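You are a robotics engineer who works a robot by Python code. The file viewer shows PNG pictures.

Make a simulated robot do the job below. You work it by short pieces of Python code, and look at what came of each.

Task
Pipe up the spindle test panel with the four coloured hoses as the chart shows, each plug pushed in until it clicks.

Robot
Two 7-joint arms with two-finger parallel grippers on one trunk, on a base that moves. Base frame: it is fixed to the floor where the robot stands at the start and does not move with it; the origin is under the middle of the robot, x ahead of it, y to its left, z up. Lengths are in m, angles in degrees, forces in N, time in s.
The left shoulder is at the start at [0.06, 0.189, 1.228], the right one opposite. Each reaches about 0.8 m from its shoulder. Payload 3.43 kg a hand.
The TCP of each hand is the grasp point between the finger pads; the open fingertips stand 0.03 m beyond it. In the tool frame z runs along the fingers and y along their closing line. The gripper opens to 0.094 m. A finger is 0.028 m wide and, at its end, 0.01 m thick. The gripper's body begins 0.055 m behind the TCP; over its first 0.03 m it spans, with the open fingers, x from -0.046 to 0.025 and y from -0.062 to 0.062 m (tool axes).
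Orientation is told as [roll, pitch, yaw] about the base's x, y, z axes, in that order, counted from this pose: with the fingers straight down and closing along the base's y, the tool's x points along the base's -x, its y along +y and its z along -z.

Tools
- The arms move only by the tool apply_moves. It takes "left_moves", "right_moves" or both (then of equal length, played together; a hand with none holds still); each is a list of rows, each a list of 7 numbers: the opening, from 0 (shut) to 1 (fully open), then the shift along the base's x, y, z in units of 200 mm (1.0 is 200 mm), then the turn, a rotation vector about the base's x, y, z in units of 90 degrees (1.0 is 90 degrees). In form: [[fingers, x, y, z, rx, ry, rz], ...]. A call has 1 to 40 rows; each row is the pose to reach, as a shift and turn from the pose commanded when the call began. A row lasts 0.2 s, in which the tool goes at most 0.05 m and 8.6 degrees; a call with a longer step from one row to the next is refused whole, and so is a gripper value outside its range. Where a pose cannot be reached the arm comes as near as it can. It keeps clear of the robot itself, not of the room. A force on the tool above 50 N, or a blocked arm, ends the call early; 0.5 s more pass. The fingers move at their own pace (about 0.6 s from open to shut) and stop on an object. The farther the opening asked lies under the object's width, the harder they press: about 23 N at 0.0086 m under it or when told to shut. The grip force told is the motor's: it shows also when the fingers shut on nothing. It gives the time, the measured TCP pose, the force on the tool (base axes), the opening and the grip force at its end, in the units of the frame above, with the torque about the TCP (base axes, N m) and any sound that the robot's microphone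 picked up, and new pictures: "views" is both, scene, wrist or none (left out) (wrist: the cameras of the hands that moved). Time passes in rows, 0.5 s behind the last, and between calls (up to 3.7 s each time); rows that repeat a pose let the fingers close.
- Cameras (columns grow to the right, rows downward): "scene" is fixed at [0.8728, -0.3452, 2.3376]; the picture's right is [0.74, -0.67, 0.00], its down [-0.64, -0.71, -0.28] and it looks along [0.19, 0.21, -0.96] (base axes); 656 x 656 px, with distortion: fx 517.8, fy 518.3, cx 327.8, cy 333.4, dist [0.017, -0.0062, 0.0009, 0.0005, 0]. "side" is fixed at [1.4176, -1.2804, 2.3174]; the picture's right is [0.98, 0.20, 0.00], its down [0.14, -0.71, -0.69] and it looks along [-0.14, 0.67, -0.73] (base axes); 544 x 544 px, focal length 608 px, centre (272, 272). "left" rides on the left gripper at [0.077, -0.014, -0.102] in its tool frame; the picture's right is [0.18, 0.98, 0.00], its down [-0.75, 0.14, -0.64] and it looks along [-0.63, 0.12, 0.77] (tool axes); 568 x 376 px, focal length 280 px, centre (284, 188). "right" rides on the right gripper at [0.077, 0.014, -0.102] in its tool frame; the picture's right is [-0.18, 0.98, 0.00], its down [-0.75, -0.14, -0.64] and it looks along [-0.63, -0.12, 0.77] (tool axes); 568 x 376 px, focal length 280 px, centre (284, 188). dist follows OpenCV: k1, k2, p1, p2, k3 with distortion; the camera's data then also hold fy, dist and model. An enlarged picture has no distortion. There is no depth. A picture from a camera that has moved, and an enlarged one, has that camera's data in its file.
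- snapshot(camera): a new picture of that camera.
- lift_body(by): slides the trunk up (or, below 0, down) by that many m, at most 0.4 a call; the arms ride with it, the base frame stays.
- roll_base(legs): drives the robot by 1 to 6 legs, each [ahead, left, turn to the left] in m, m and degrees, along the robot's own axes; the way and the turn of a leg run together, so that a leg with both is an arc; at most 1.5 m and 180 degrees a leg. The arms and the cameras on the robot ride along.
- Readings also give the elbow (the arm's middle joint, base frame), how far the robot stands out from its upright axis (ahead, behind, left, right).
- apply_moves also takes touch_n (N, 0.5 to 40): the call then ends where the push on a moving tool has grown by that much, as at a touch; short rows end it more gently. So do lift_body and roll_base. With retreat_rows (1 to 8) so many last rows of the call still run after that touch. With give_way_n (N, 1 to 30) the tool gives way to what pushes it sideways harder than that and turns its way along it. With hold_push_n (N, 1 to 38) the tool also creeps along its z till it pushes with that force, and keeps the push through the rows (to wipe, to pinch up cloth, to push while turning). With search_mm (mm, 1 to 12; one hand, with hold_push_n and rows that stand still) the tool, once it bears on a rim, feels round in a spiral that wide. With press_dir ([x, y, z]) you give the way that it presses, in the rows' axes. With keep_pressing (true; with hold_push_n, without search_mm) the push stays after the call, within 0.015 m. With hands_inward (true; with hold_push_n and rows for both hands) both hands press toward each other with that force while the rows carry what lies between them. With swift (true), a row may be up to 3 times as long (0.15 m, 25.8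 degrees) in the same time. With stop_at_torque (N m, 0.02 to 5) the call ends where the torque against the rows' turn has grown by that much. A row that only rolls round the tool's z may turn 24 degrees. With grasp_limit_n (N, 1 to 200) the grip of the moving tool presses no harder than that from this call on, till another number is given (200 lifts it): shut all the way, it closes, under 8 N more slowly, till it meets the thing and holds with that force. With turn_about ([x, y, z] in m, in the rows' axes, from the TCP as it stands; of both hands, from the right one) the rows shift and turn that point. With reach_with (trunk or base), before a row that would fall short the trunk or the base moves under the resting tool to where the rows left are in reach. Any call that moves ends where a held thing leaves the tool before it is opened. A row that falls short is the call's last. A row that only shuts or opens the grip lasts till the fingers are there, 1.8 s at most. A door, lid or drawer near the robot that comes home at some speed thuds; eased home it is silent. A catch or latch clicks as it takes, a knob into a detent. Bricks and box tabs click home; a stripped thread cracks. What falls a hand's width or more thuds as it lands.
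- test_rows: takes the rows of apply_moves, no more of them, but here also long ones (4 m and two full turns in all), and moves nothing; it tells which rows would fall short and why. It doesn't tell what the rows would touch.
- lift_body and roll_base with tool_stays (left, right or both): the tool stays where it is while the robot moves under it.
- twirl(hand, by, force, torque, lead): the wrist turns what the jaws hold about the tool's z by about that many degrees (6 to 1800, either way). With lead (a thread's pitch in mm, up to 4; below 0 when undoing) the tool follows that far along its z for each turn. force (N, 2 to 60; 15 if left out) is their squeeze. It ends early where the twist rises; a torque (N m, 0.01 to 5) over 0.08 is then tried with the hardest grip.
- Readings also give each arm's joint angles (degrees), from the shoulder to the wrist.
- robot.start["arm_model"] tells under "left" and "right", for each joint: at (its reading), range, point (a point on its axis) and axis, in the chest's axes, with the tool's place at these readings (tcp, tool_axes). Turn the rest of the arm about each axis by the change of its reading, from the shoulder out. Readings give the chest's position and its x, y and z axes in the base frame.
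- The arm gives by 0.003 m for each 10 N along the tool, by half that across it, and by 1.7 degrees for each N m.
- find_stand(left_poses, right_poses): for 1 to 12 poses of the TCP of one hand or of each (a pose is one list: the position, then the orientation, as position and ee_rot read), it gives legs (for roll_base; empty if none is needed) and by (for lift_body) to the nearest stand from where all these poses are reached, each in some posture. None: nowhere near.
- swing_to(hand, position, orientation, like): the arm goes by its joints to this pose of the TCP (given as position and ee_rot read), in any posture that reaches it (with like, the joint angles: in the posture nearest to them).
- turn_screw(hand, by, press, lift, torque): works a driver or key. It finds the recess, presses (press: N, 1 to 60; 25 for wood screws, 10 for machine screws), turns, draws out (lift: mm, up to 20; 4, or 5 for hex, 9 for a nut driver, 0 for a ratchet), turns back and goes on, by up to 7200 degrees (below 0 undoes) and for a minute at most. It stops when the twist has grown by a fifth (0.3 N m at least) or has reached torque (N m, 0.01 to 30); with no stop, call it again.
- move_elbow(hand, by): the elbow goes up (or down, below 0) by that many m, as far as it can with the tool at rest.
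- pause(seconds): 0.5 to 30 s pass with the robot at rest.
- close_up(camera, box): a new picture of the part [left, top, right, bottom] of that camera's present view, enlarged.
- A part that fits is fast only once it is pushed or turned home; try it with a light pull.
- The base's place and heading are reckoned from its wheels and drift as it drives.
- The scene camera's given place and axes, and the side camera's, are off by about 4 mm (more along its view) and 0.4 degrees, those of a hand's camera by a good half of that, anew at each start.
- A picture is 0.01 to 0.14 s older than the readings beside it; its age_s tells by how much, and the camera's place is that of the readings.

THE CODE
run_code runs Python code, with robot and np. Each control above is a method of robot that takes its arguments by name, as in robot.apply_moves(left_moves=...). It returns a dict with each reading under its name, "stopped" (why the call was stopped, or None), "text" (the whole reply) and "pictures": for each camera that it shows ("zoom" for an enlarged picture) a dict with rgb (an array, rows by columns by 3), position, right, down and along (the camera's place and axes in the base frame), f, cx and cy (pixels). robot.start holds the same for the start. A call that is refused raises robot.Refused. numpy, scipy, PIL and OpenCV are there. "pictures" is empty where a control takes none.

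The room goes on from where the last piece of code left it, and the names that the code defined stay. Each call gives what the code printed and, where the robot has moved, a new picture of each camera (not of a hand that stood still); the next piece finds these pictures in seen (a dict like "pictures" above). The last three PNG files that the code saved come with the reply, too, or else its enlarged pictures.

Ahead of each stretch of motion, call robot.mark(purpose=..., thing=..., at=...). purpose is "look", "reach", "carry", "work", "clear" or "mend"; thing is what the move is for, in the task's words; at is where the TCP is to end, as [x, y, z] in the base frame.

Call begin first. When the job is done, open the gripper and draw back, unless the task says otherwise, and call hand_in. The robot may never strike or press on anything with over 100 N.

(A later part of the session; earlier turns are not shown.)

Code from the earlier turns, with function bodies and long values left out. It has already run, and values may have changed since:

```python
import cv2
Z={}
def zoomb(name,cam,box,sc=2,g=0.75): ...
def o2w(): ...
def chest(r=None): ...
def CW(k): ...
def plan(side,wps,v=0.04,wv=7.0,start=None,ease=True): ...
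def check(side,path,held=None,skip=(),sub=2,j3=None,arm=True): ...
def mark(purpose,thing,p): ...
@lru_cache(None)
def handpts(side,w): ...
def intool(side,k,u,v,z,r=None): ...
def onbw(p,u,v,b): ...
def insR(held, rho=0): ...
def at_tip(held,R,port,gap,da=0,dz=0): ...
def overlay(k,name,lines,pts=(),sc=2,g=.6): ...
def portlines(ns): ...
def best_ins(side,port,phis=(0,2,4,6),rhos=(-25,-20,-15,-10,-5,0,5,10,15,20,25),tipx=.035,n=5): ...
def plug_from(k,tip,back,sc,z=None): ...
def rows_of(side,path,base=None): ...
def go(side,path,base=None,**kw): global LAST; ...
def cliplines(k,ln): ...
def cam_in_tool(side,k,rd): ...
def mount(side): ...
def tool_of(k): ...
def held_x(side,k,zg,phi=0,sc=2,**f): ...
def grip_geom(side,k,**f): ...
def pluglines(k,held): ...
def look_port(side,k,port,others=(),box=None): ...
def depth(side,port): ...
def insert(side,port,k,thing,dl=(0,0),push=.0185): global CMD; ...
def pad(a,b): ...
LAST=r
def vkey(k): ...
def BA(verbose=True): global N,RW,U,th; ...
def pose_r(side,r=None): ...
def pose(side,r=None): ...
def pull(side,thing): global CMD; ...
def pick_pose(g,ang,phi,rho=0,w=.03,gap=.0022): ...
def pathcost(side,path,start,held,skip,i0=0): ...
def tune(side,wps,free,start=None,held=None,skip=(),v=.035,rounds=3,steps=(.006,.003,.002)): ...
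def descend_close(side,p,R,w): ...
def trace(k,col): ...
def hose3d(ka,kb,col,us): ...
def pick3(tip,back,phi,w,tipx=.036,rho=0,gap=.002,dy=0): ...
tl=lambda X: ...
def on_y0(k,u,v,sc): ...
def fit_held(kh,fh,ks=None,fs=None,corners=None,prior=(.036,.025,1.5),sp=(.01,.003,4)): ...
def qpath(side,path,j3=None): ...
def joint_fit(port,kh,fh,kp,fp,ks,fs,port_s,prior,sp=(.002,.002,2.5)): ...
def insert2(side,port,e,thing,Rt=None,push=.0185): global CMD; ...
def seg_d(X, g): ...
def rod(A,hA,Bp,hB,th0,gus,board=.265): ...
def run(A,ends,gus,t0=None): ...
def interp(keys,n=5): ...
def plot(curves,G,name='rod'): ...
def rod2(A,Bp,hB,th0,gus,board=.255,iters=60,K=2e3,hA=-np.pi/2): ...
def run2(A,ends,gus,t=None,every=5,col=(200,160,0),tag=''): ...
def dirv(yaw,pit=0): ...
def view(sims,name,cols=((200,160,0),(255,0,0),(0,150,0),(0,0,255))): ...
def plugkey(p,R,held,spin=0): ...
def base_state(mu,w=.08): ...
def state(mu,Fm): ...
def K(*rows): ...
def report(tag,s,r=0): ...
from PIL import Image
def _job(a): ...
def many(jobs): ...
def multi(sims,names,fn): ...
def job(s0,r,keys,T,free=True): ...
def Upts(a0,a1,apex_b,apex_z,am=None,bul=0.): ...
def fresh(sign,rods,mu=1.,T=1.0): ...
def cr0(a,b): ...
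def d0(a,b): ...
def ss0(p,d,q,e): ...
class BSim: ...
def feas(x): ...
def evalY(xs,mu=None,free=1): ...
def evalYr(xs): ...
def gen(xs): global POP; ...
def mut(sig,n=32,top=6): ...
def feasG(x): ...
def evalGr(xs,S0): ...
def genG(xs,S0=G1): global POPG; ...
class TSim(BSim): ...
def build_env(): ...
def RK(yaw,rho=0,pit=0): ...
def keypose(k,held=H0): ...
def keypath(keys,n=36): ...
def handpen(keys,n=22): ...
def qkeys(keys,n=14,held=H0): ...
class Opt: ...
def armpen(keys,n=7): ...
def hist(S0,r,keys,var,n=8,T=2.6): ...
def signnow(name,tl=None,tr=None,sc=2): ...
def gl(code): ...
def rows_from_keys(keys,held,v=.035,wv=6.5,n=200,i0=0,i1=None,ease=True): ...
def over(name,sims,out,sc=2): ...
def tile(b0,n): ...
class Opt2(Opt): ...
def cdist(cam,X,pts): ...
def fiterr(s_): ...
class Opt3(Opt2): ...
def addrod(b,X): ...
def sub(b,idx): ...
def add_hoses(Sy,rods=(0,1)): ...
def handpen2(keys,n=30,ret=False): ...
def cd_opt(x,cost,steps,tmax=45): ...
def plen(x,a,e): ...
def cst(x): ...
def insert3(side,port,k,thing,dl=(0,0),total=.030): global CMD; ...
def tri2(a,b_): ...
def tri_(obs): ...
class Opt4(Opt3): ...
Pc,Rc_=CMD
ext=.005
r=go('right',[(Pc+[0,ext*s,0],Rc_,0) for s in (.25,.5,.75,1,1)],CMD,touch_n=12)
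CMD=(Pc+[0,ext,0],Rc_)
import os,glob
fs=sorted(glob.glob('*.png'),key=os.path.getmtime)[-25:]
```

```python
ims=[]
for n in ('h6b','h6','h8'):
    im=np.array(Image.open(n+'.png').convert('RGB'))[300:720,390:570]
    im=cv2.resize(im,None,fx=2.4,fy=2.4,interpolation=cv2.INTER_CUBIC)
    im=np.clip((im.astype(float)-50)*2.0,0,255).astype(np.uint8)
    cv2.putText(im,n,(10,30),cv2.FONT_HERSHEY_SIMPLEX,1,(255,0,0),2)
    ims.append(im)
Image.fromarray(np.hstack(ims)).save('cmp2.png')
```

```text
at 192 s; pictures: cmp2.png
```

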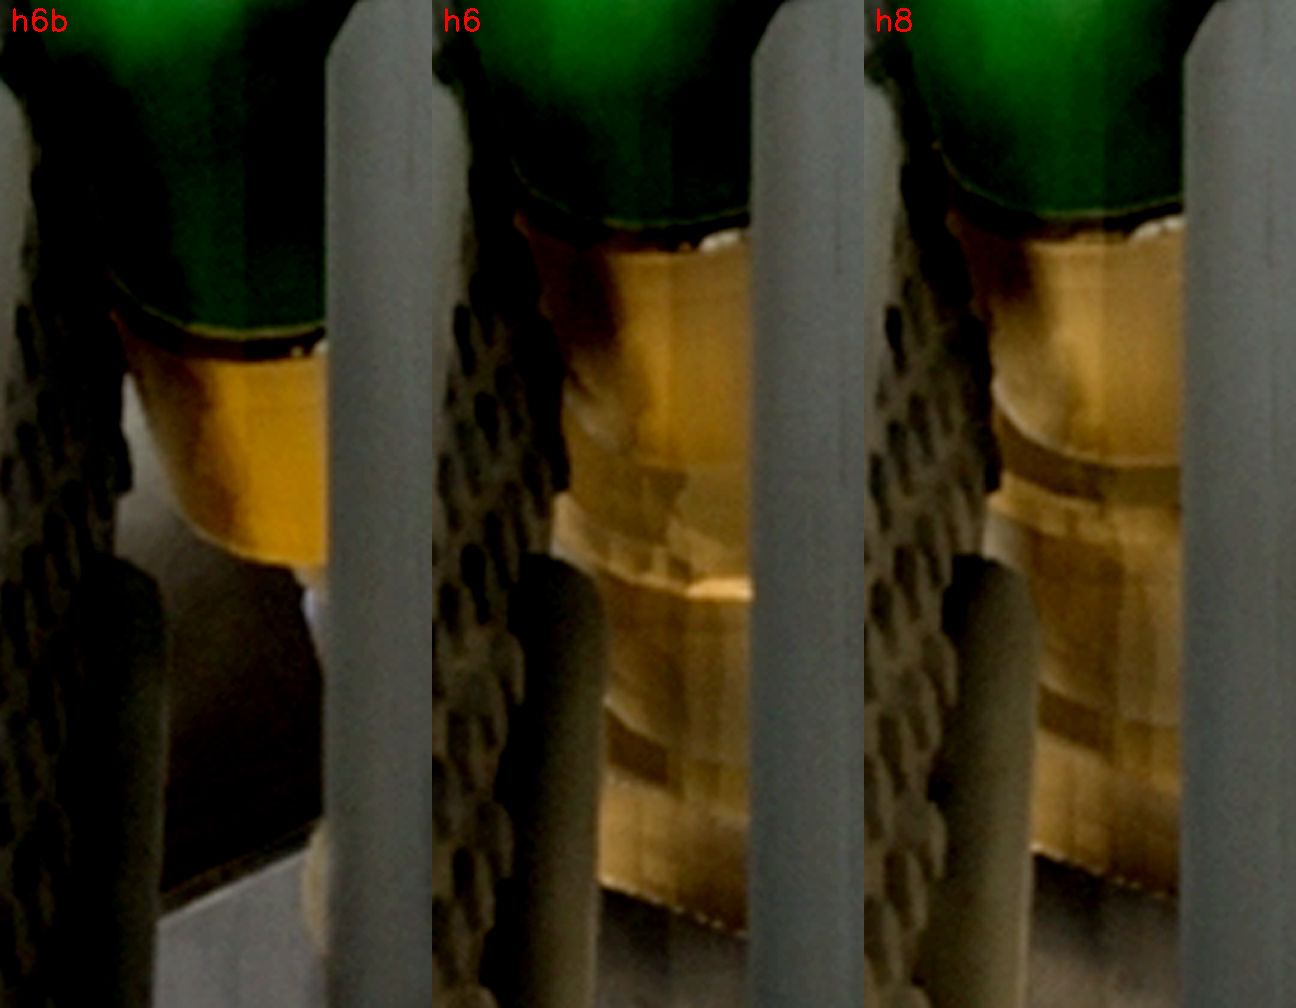

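```python
print(list(Z.keys())[-30:])
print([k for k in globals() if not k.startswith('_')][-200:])
ims=[np.array(Image.open(n+'.png').convert('RGB').resize((568,376))) for n in ('h1','h2','h3','h4','h5','o1')]
Image.fromarray(np.vstack([np.hstack(ims[:2]),np.hstack(ims[2:4]),np.hstack(ims[4:])])).save('cmp3.png')
p=zoomb('h9','right',[250,120,390,213],sc=2,g=.55)
```

```text
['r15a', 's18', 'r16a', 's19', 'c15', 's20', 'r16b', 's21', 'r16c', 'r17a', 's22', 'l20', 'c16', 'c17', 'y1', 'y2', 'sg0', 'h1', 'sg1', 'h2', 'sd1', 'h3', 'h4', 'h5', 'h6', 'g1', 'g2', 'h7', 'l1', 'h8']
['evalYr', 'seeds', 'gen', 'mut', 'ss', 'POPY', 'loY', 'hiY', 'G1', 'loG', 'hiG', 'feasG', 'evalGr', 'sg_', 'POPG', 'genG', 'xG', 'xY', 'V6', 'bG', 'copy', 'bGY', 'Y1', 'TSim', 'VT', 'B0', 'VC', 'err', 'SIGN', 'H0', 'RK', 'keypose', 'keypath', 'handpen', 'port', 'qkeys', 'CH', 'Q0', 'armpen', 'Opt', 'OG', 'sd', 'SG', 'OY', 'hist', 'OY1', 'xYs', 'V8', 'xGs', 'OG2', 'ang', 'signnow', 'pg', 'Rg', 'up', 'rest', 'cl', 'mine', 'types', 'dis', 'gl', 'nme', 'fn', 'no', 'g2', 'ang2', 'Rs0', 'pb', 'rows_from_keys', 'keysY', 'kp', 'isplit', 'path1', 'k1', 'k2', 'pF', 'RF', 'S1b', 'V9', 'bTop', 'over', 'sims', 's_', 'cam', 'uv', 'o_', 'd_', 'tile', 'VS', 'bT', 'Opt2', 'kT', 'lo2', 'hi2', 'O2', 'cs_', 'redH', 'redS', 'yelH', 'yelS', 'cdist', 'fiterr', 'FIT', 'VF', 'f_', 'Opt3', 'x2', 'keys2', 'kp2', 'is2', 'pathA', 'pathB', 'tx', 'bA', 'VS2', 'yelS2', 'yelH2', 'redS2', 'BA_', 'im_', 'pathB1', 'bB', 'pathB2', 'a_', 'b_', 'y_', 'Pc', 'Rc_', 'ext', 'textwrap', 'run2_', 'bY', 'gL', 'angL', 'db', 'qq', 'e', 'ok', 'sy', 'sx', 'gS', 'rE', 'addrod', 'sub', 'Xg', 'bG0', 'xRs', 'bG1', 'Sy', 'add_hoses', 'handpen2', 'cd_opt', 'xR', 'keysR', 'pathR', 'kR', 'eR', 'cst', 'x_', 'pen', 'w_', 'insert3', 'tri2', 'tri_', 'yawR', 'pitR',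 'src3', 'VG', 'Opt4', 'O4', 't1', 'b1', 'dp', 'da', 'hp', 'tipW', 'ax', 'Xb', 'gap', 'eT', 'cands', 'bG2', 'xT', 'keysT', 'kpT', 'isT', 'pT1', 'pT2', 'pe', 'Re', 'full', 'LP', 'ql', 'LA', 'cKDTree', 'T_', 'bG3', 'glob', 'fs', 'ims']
at 192 s; pictures: cmp3.png, h9.png
```

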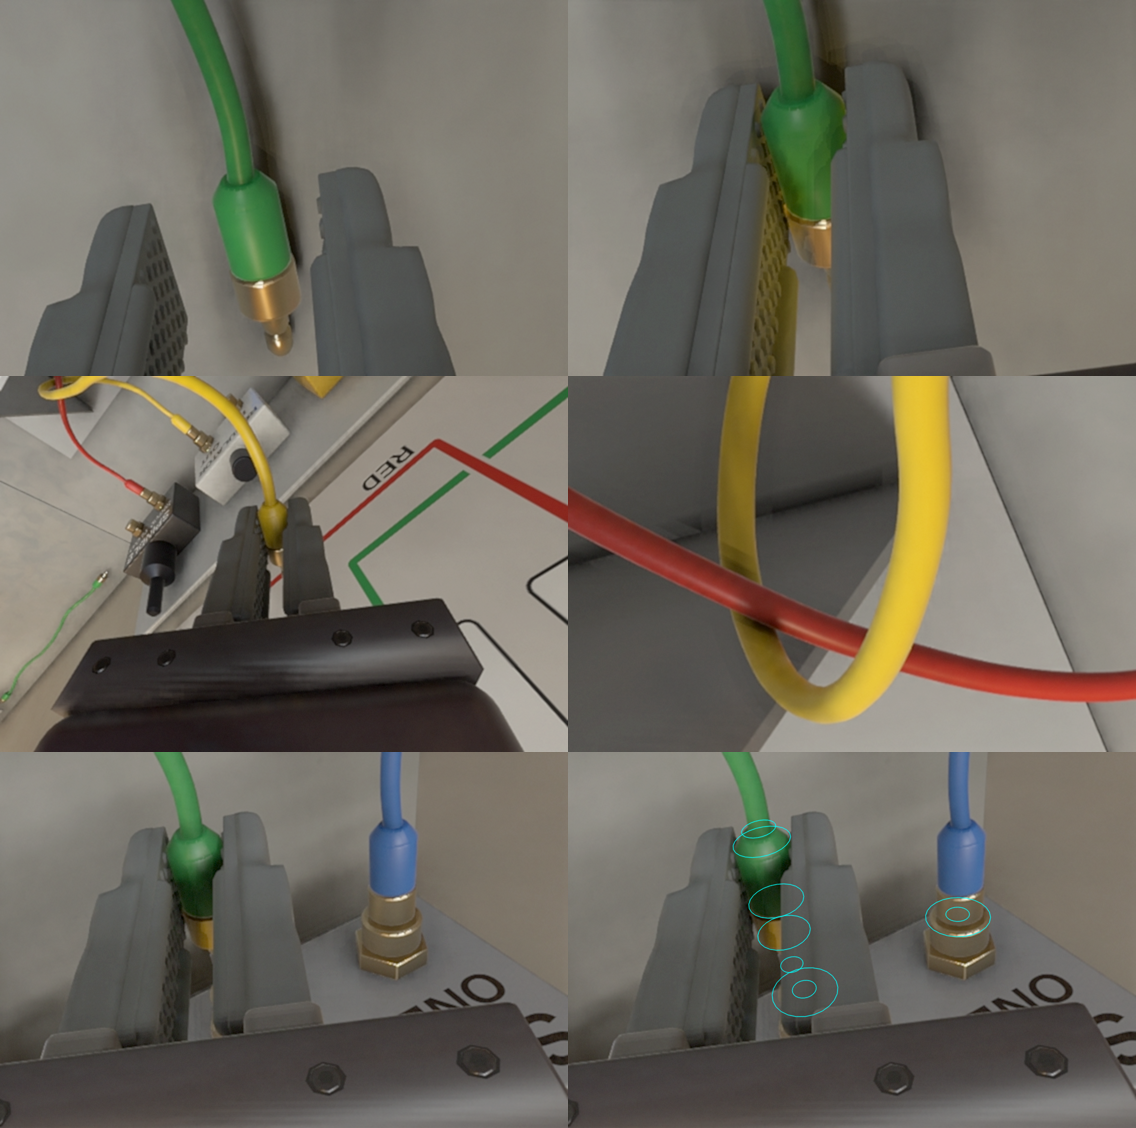

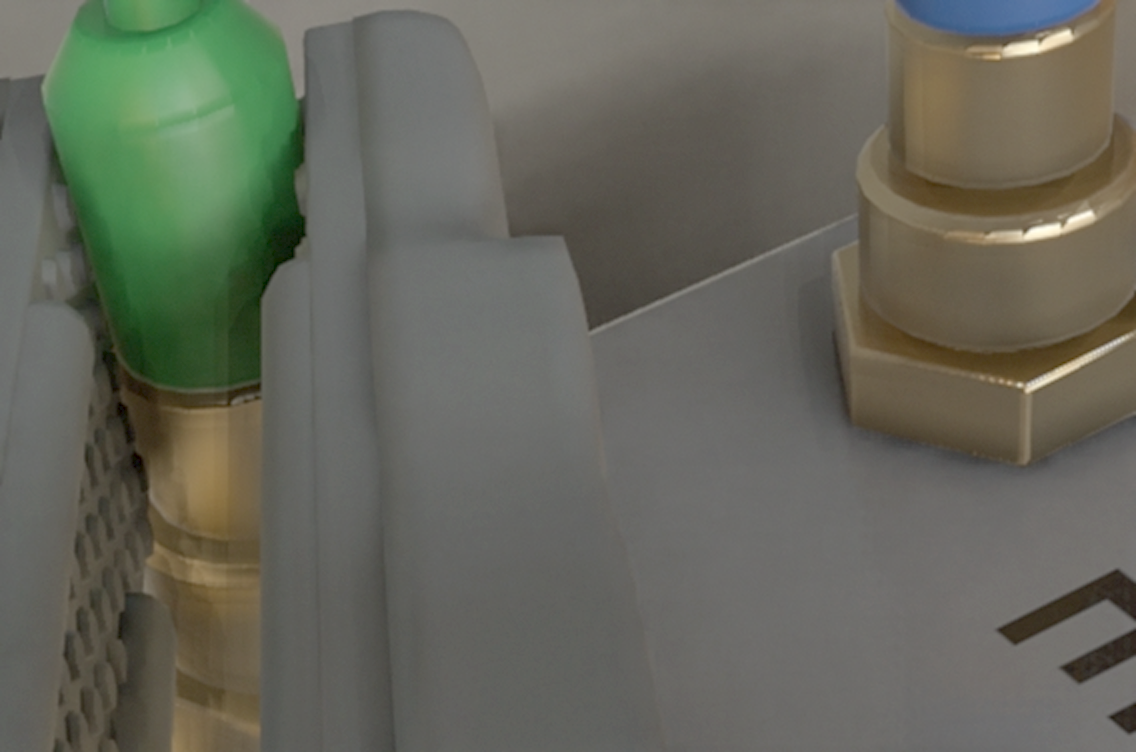

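```python
p=Z['h9'];print({k:v for k,v in p.items() if k!='rgb'},p['rgb'].shape)
im=np.array(Image.open('h9.png').convert('RGB'))
a=cv2.resize(im[360:752,110:290],None,fx=3,fy=3,interpolation=cv2.INTER_CUBIC)
b=cv2.resize(im[0:392,900:1080],None,fx=3,fy=3,interpolation=cv2.INTER_CUBIC)
Image.fromarray(np.clip((np.hstack([a,b]).astype(float)-60)*2,0,255).astype(np.uint8)).save('cmp4.png')
```

```text
{'position': array([0.6751, 0.0761, 1.0515]), 'right': array([-0.6766,  0.6071,  0.4167]), 'down': array([0.7245, 0.4476, 0.5241]), 'along': array([ 0.1316,  0.6565, -0.7427]), 'f': 1132.8, 'cx': 138.5, 'cy': 274.9, 'age_s': 0.027} (376, 568, 3)
at 192 s; pictures: cmp4.png
```

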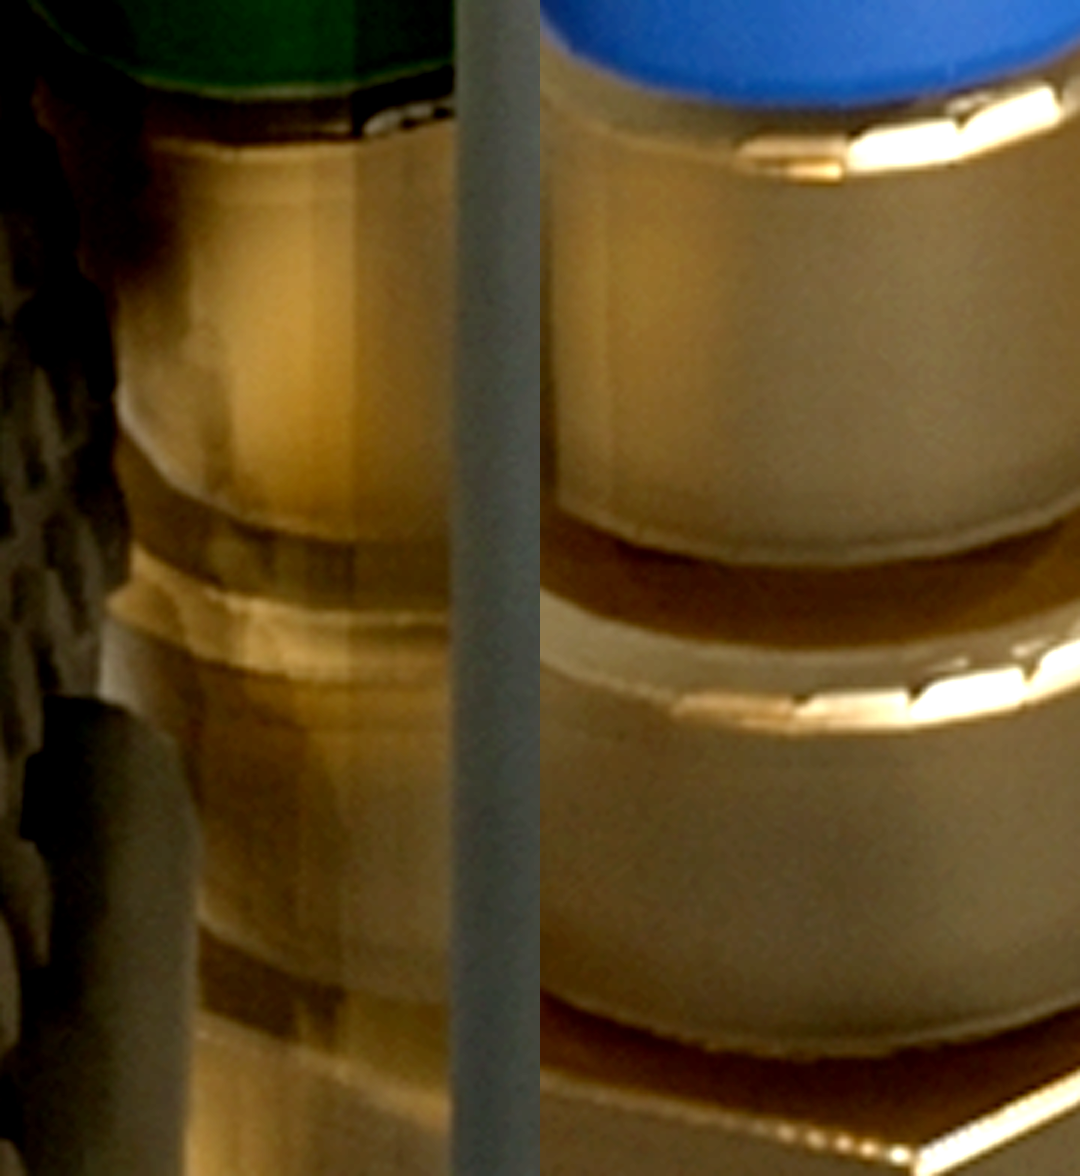

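```python
Pc,Rc_=CMD
P_seat,R_seat=pose('right'); CMD_seat=(Pc.copy(),Rc_.copy())
mark('mend','green hose plug, drawn clear of the catch of SUPPLY TWO to click it in afresh',P_seat-[0,.011,0])
bk=[.004,.008,.012,.015,.0175,.0195,.020]
r=go('right',[(Pc-[0,d,0],Rc_,0) for d in bk],CMD)
CMD=(Pc-[0,bk[-1],0],Rc_)
print([l for l in r['text'].split('\n') if 'heard' in l or 'stop' in l])
print('moved',pose('right')[0]-P_seat,'depth',depth('right','TWO'),'F',o2w()[0]@r['right_ft_force'])
zoomb('h10','right',[190,100,390,232],sc=2,g=.55)
```

```text
t 193.6 stopped None chest [0.7877 0.0219 1.3513]
right [0.5155 0.4638 0.9544] x [-0.007 -1.    -0.006] z [-0.422  0.008 -0.907] F [ 0.4 -1.4 -1.7] T [-0.05 -0.05  0.01] open 0.0144 20.0 q [-44.5, 88.7, 9.8, 34.1, 32.7, 33.2, 19.5]
  > right joints allow a turn about the tool's z of: [150.0, -200.0]
  > heard: pop
['heard: pop']
moved [-0.001  -0.0125  0.0007] depth [-0.0014  0.01    0.0011] F [ 0.3631 -1.41   -1.7   ]
at 194 s; pictures: scene, right, side, h10.png
```

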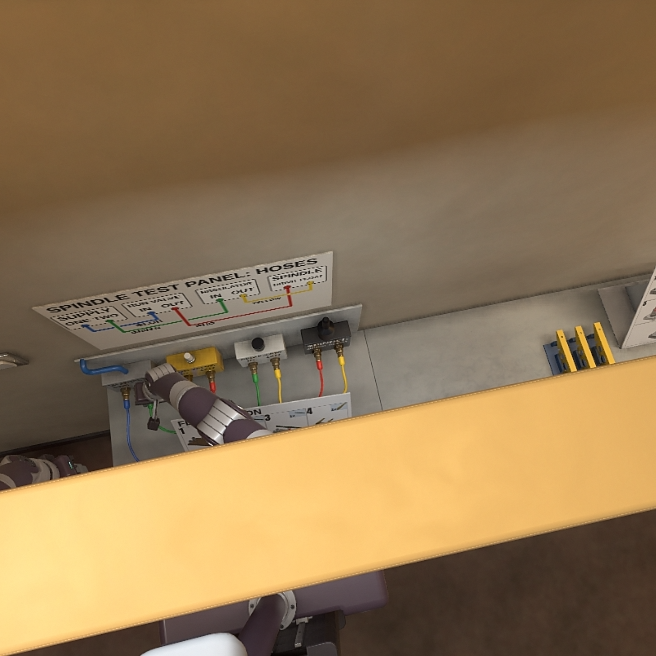

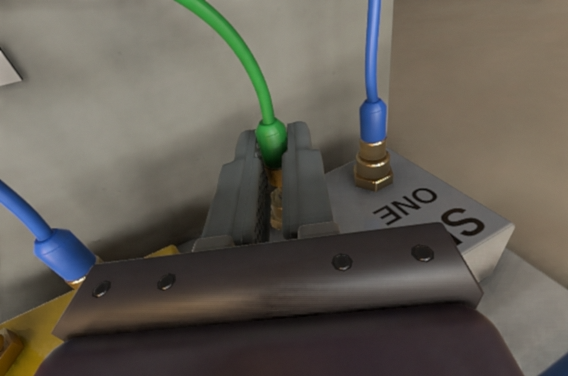

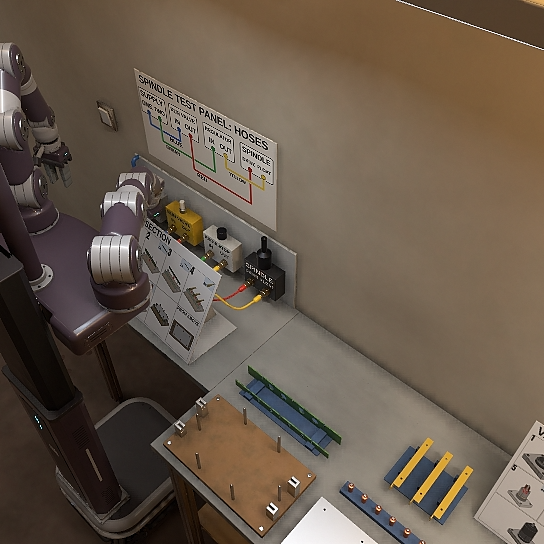

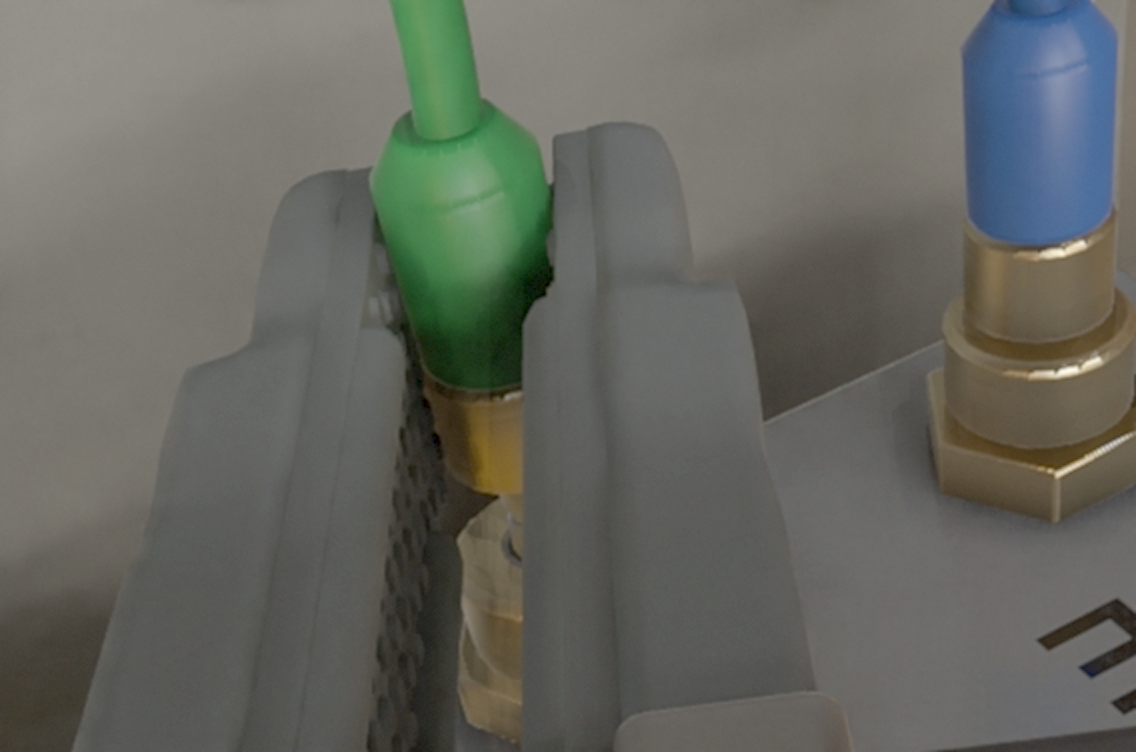

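```python
Pc,Rc_=CMD
mark('mend','green hose plug, pushed into SUPPLY TWO until it clicks',P_seat)
fw=[.003,.006,.009,.0115,.0137,.0159,.0180,.0198,.021]
r=go('right',[(Pc+[0,d,0],Rc_,0) for d in fw],CMD,touch_n=25)
CMD=(Pc+[0,fw[-1],0],Rc_)
print([l for l in r['text'].split('\n') if 'heard' in l or 'stop' in l],r['stopped'])
print('moved',pose('right')[0]-P_seat,'depth',depth('right','TWO'),'F',o2w()[0]@r['right_ft_force'])
zoomb('h11','right',[190,100,390,232],sc=2,g=.55)
```

```text
t 195.7 stopped None chest [0.7882 0.0171 1.3523]
right [0.5156 0.476  0.9539] x [-0.001 -1.    -0.001] z [-0.42   0.001 -0.908] F [  2.1 -18.7   3.6] T [-0.03  0.04  0.05] open 0.0144 19.7 q [-43.3, 98.0, 1.5, 26.6, 28.5, 39.9, 23.6]
  > right joints allow a turn about the tool's z of: [150.0, -200.0]
  > heard: snap
['heard: snap'] None
moved [-0.0009 -0.0003  0.0002] depth [-0.0015  0.0221  0.0003] F [  2.0583 -18.7321   3.6   ]
at 196 s; pictures: scene, right, side, h11.png
```

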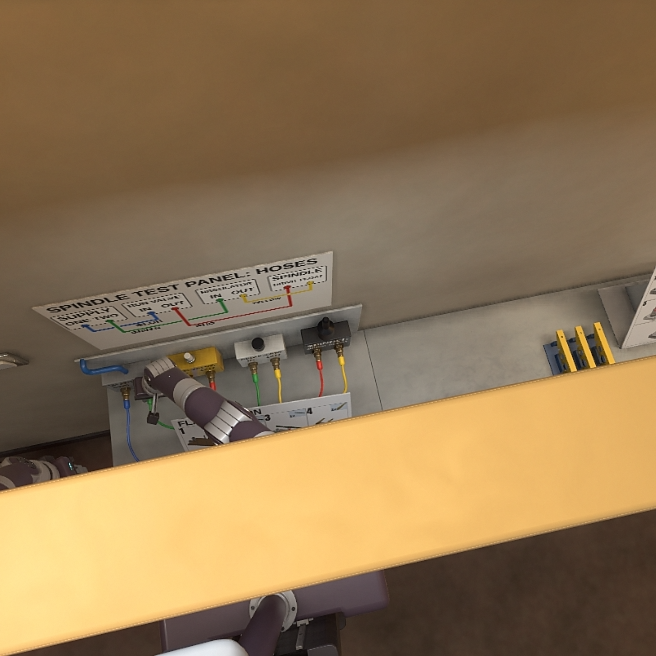

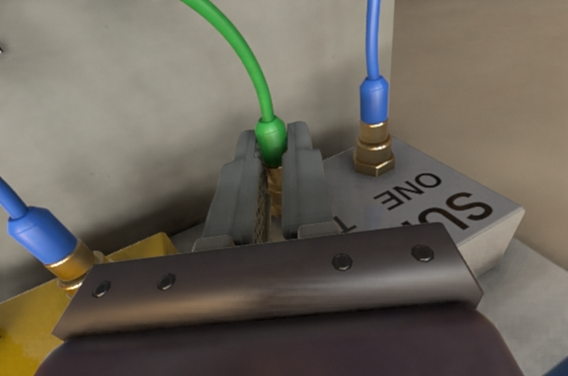

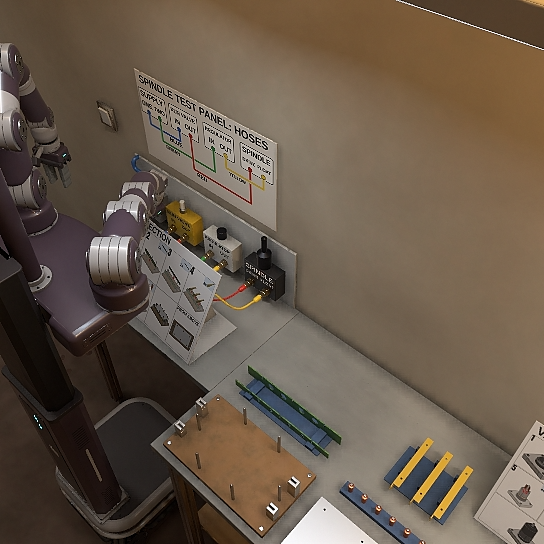

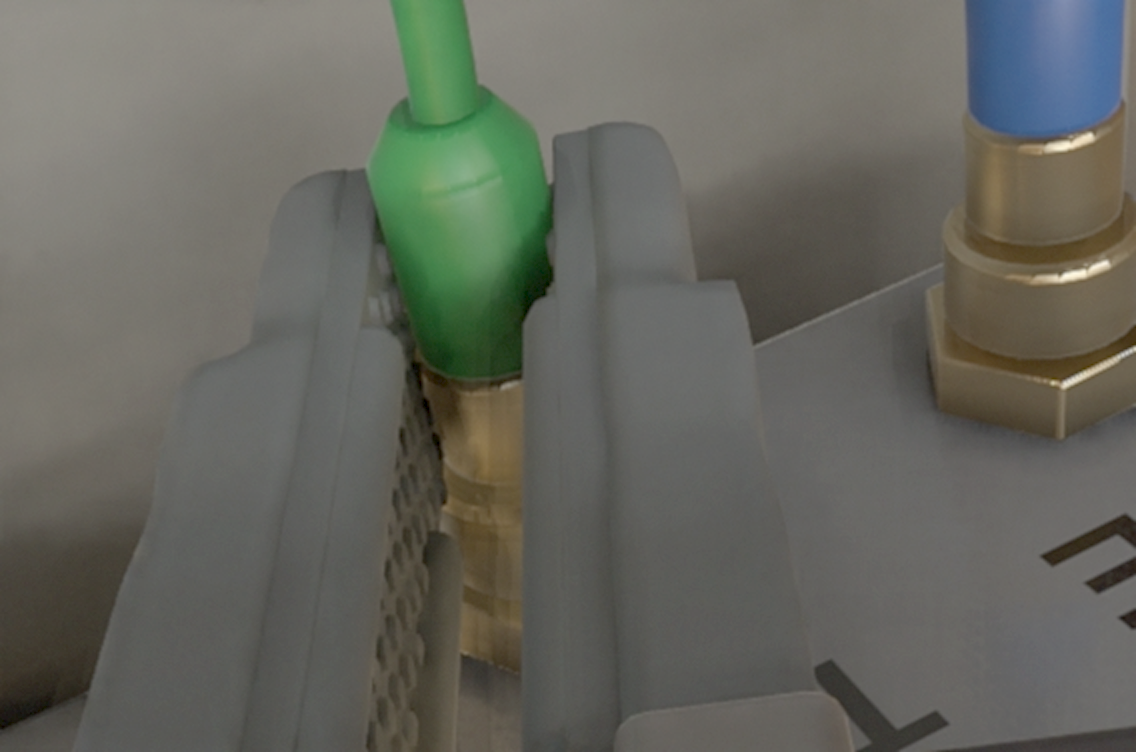

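```python
p=zoomb('h12','right',[250,120,390,213],sc=2,g=.55)
def strip(n):
    im=np.array(Image.open(n+'.png').convert('RGB'))
    return cv2.resize(im[360:752,110:290],None,fx=3,fy=3,interpolation=cv2.INTER_CUBIC)
Image.fromarray(np.clip((np.hstack([strip('h9'),strip('h12')]).astype(float)-60)*2,0,255).astype(np.uint8)).save('cmp4.png')
```

```text
at 196 s; pictures: h12.png, cmp4.png
```

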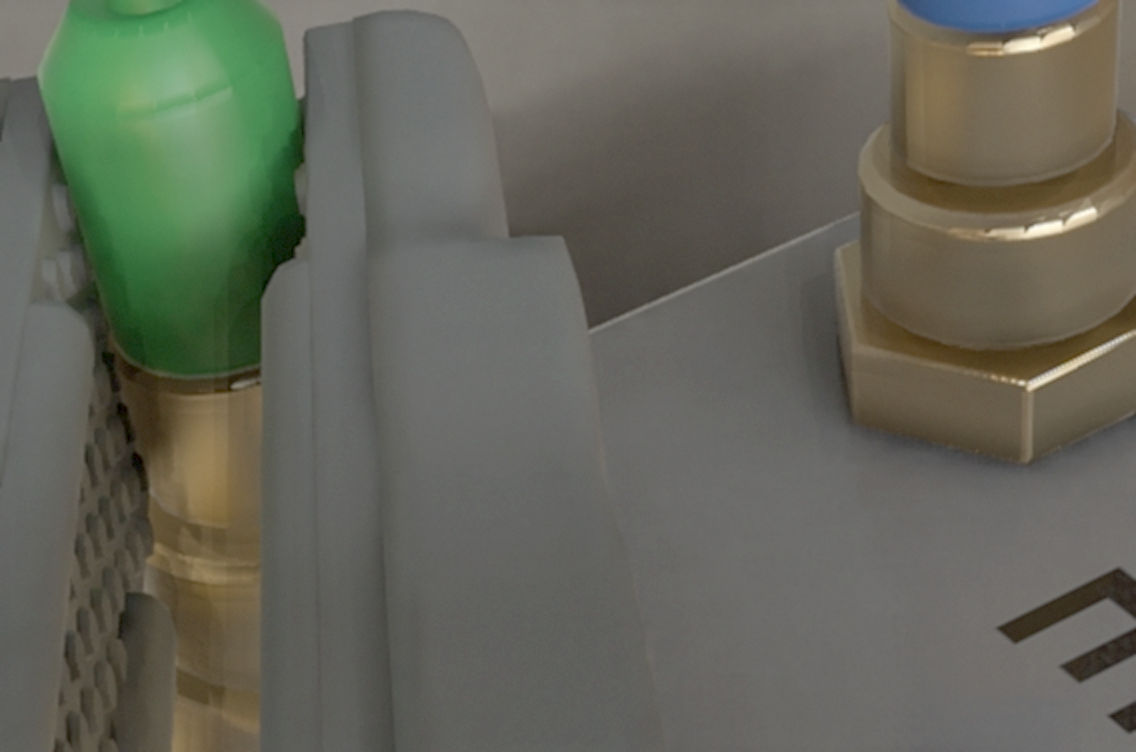

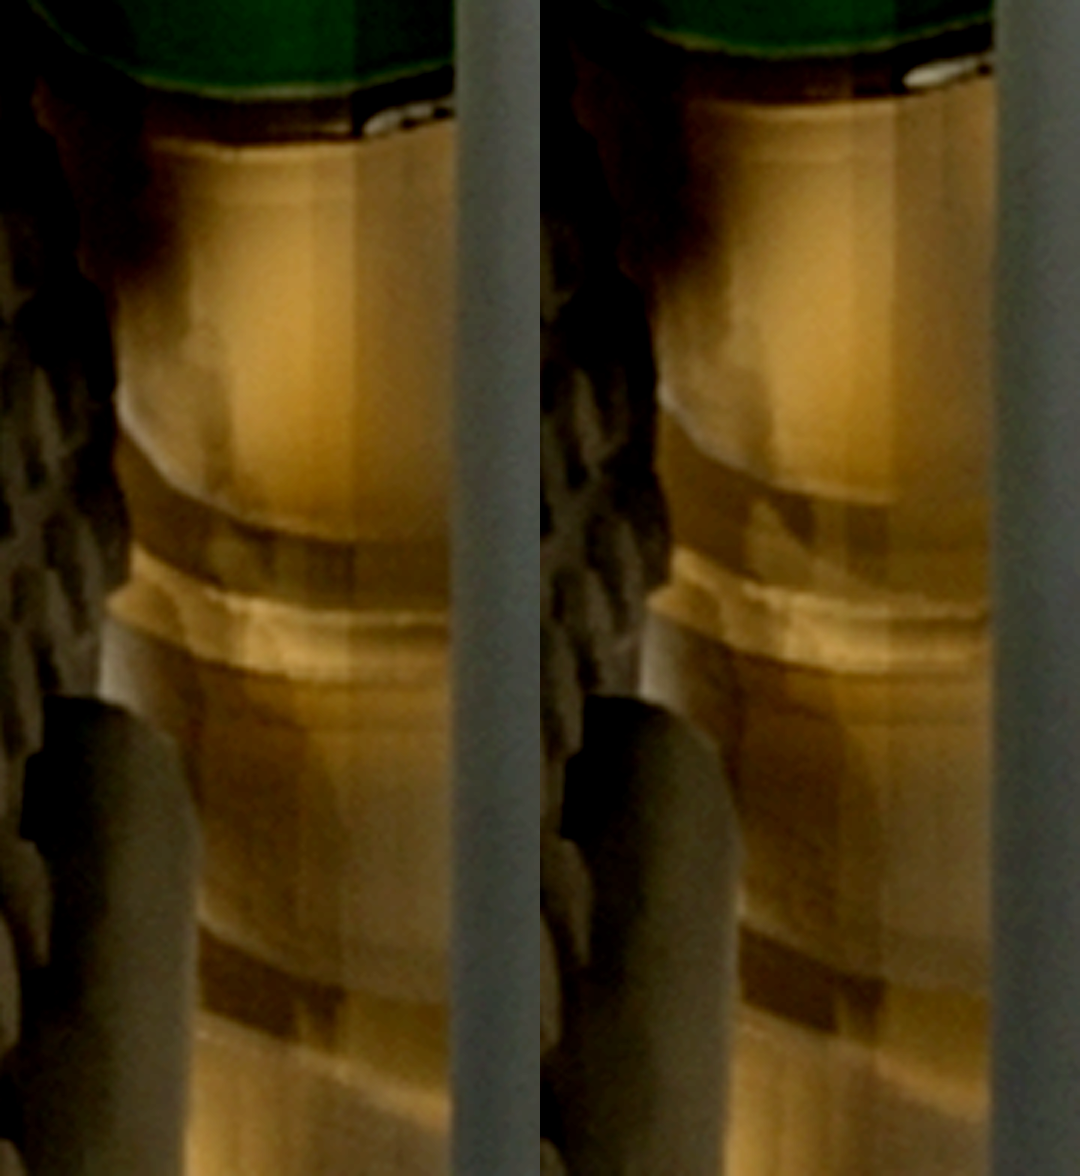

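```python
Pc,Rc_=CMD
dv=np.array([.0008,.002,.0007])
mark('work','green hose plug, pressed fully home in SUPPLY TWO',P_seat+[0,.001,.0005])
r=go('right',[(Pc+dv*s,Rc_,0) for s in (.5,1)],CMD,touch_n=8)
CMD=(Pc+dv,Rc_)
print([l for l in r['text'].split('\n') if 'heard' in l or 'stop' in l],r['stopped'])
print('moved',pose('right')[0]-P_seat,'depth',depth('right','TWO'),'F',o2w()[0]@r['right_ft_force'])
p=zoomb('h13','right',[250,120,390,213],sc=2,g=.55)
Image.fromarray(np.clip((np.hstack([strip('h9'),strip('h13')]).astype(float)-60)*2,0,255).astype(np.uint8)).save('cmp4.png')
```

```text
t 196.2 stopped None chest [0.7875 0.0172 1.3534]
right [0.5157 0.476  0.9539] x [-0.001 -1.    -0.001] z [-0.42   0.001 -0.908] F [  0.8 -22.3   2.8] T [ 0.06 -0.08  0.01] open 0.0144 20.5 q [-43.2, 98.0, 1.5, 26.6, 28.6, 39.9, 23.4]
  > right joints allow a turn about the tool's z of: [150.0, -200.0]
[] None
moved [-0.0008 -0.0002  0.0002] depth [-0.0014  0.0221  0.0004] F [  0.7708 -22.2694   2.8   ]
at 196 s; pictures: scene, side, h13.png, cmp4.png
```

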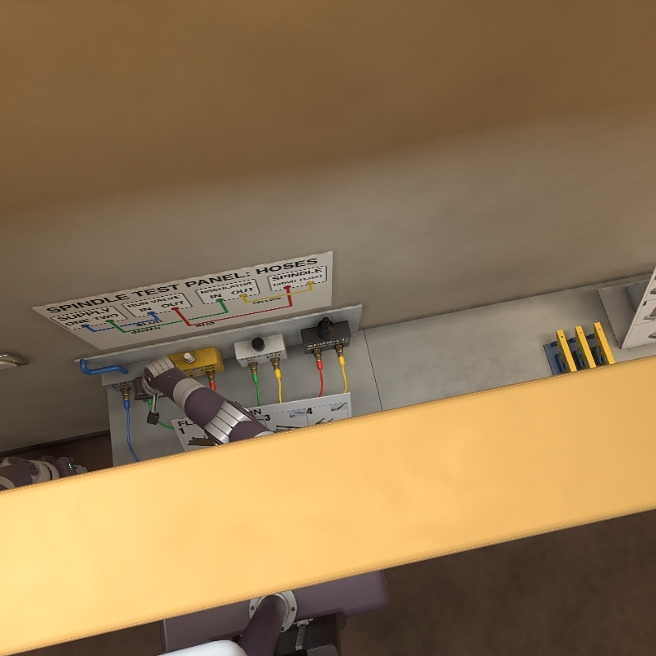

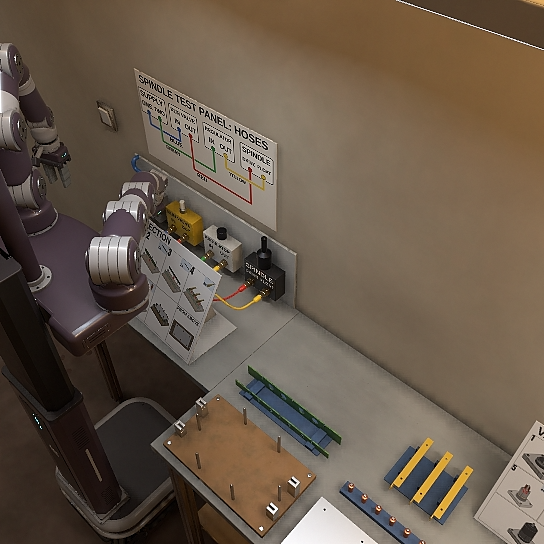

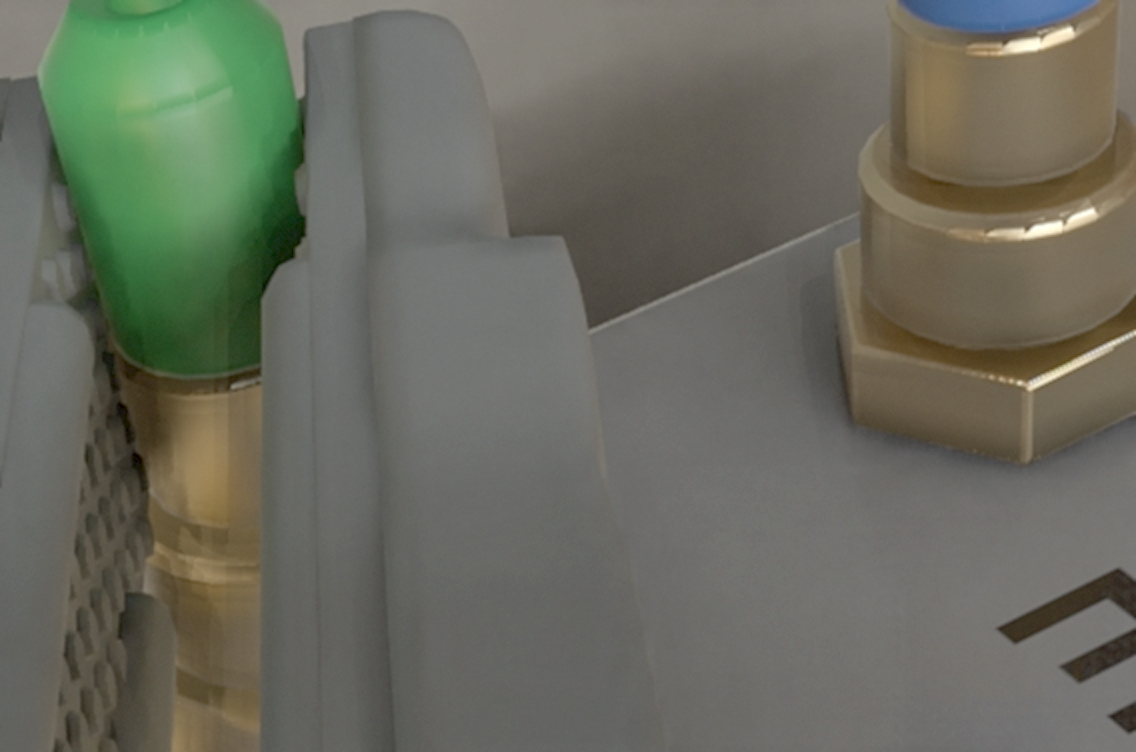

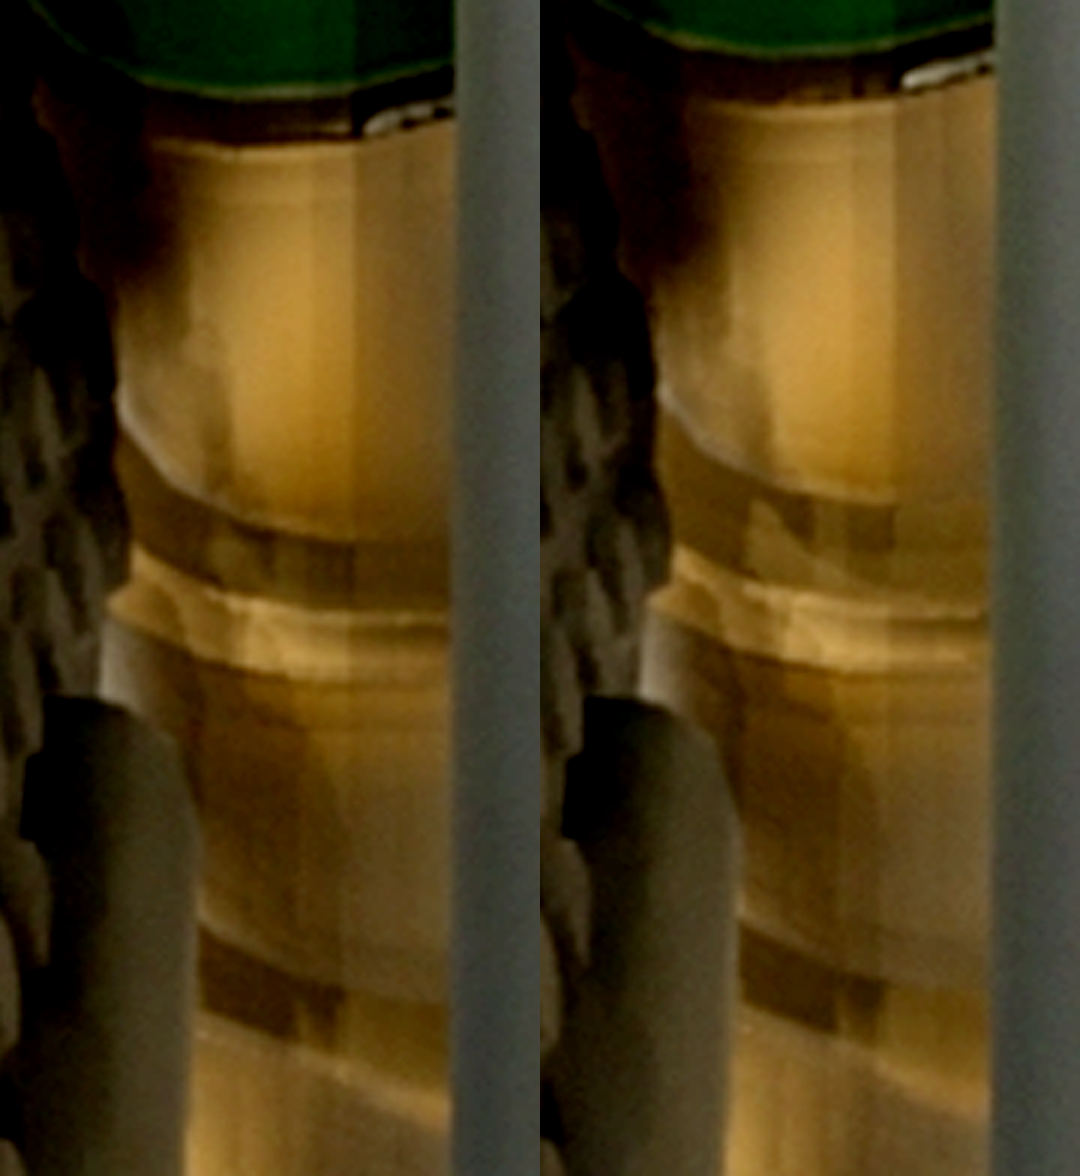

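```python
Pc,Rc_=CMD
P_b=pose('right')[0]
d=.0137
mark('work','green hose plug in SUPPLY TWO, light pull to check that it holds',P_b)
r=go('right',[(Pc-[0,d*s,0],Rc_,0) for s in (.3,.6,.85,1,1,1)],CMD)
CMD=(Pc-[0,d,0],Rc_)
print([l for l in r['text'].split('\n') if 'heard' in l or 'stop' in l],r['stopped'])
print('moved',pose('right')[0]-P_b,'mean F',o2w()[0]@r['right_mean force'])
p=zoomb('h14','right',[250,120,390,213],sc=2,g=.55)
Image.fromarray(np.clip((np.hstack([strip('h13'),strip('h14')]).astype(float)-60)*2,0,255).astype(np.uint8)).save('cmp4.png')
```

```text
t 197.5 stopped None chest [0.7854 0.0229 1.3517]
right [0.5155 0.4761 0.9536] x [-0.007 -1.    -0.011] z [-0.426  0.012 -0.905] F [-2.9  6.5 -4.4] T [-0.01  0.    0.03] open 0.0144 20.0 q [-43.7, 92.0, 6.9, 31.2, 31.1, 35.2, 20.6]
  > left_mean force: [0.04, -0.05, 0.33]
  > right_mean force: [0.48, 6.37, -3.59]
  > right joints allow a turn about the tool's z of: [150.0, -200.0]
[] None
moved [-0.0001  0.0001 -0.0002] mean F [-2.8082  5.7377 -3.59  ]
at 198 s; pictures: scene, left, side, h14.png, cmp4.png
```

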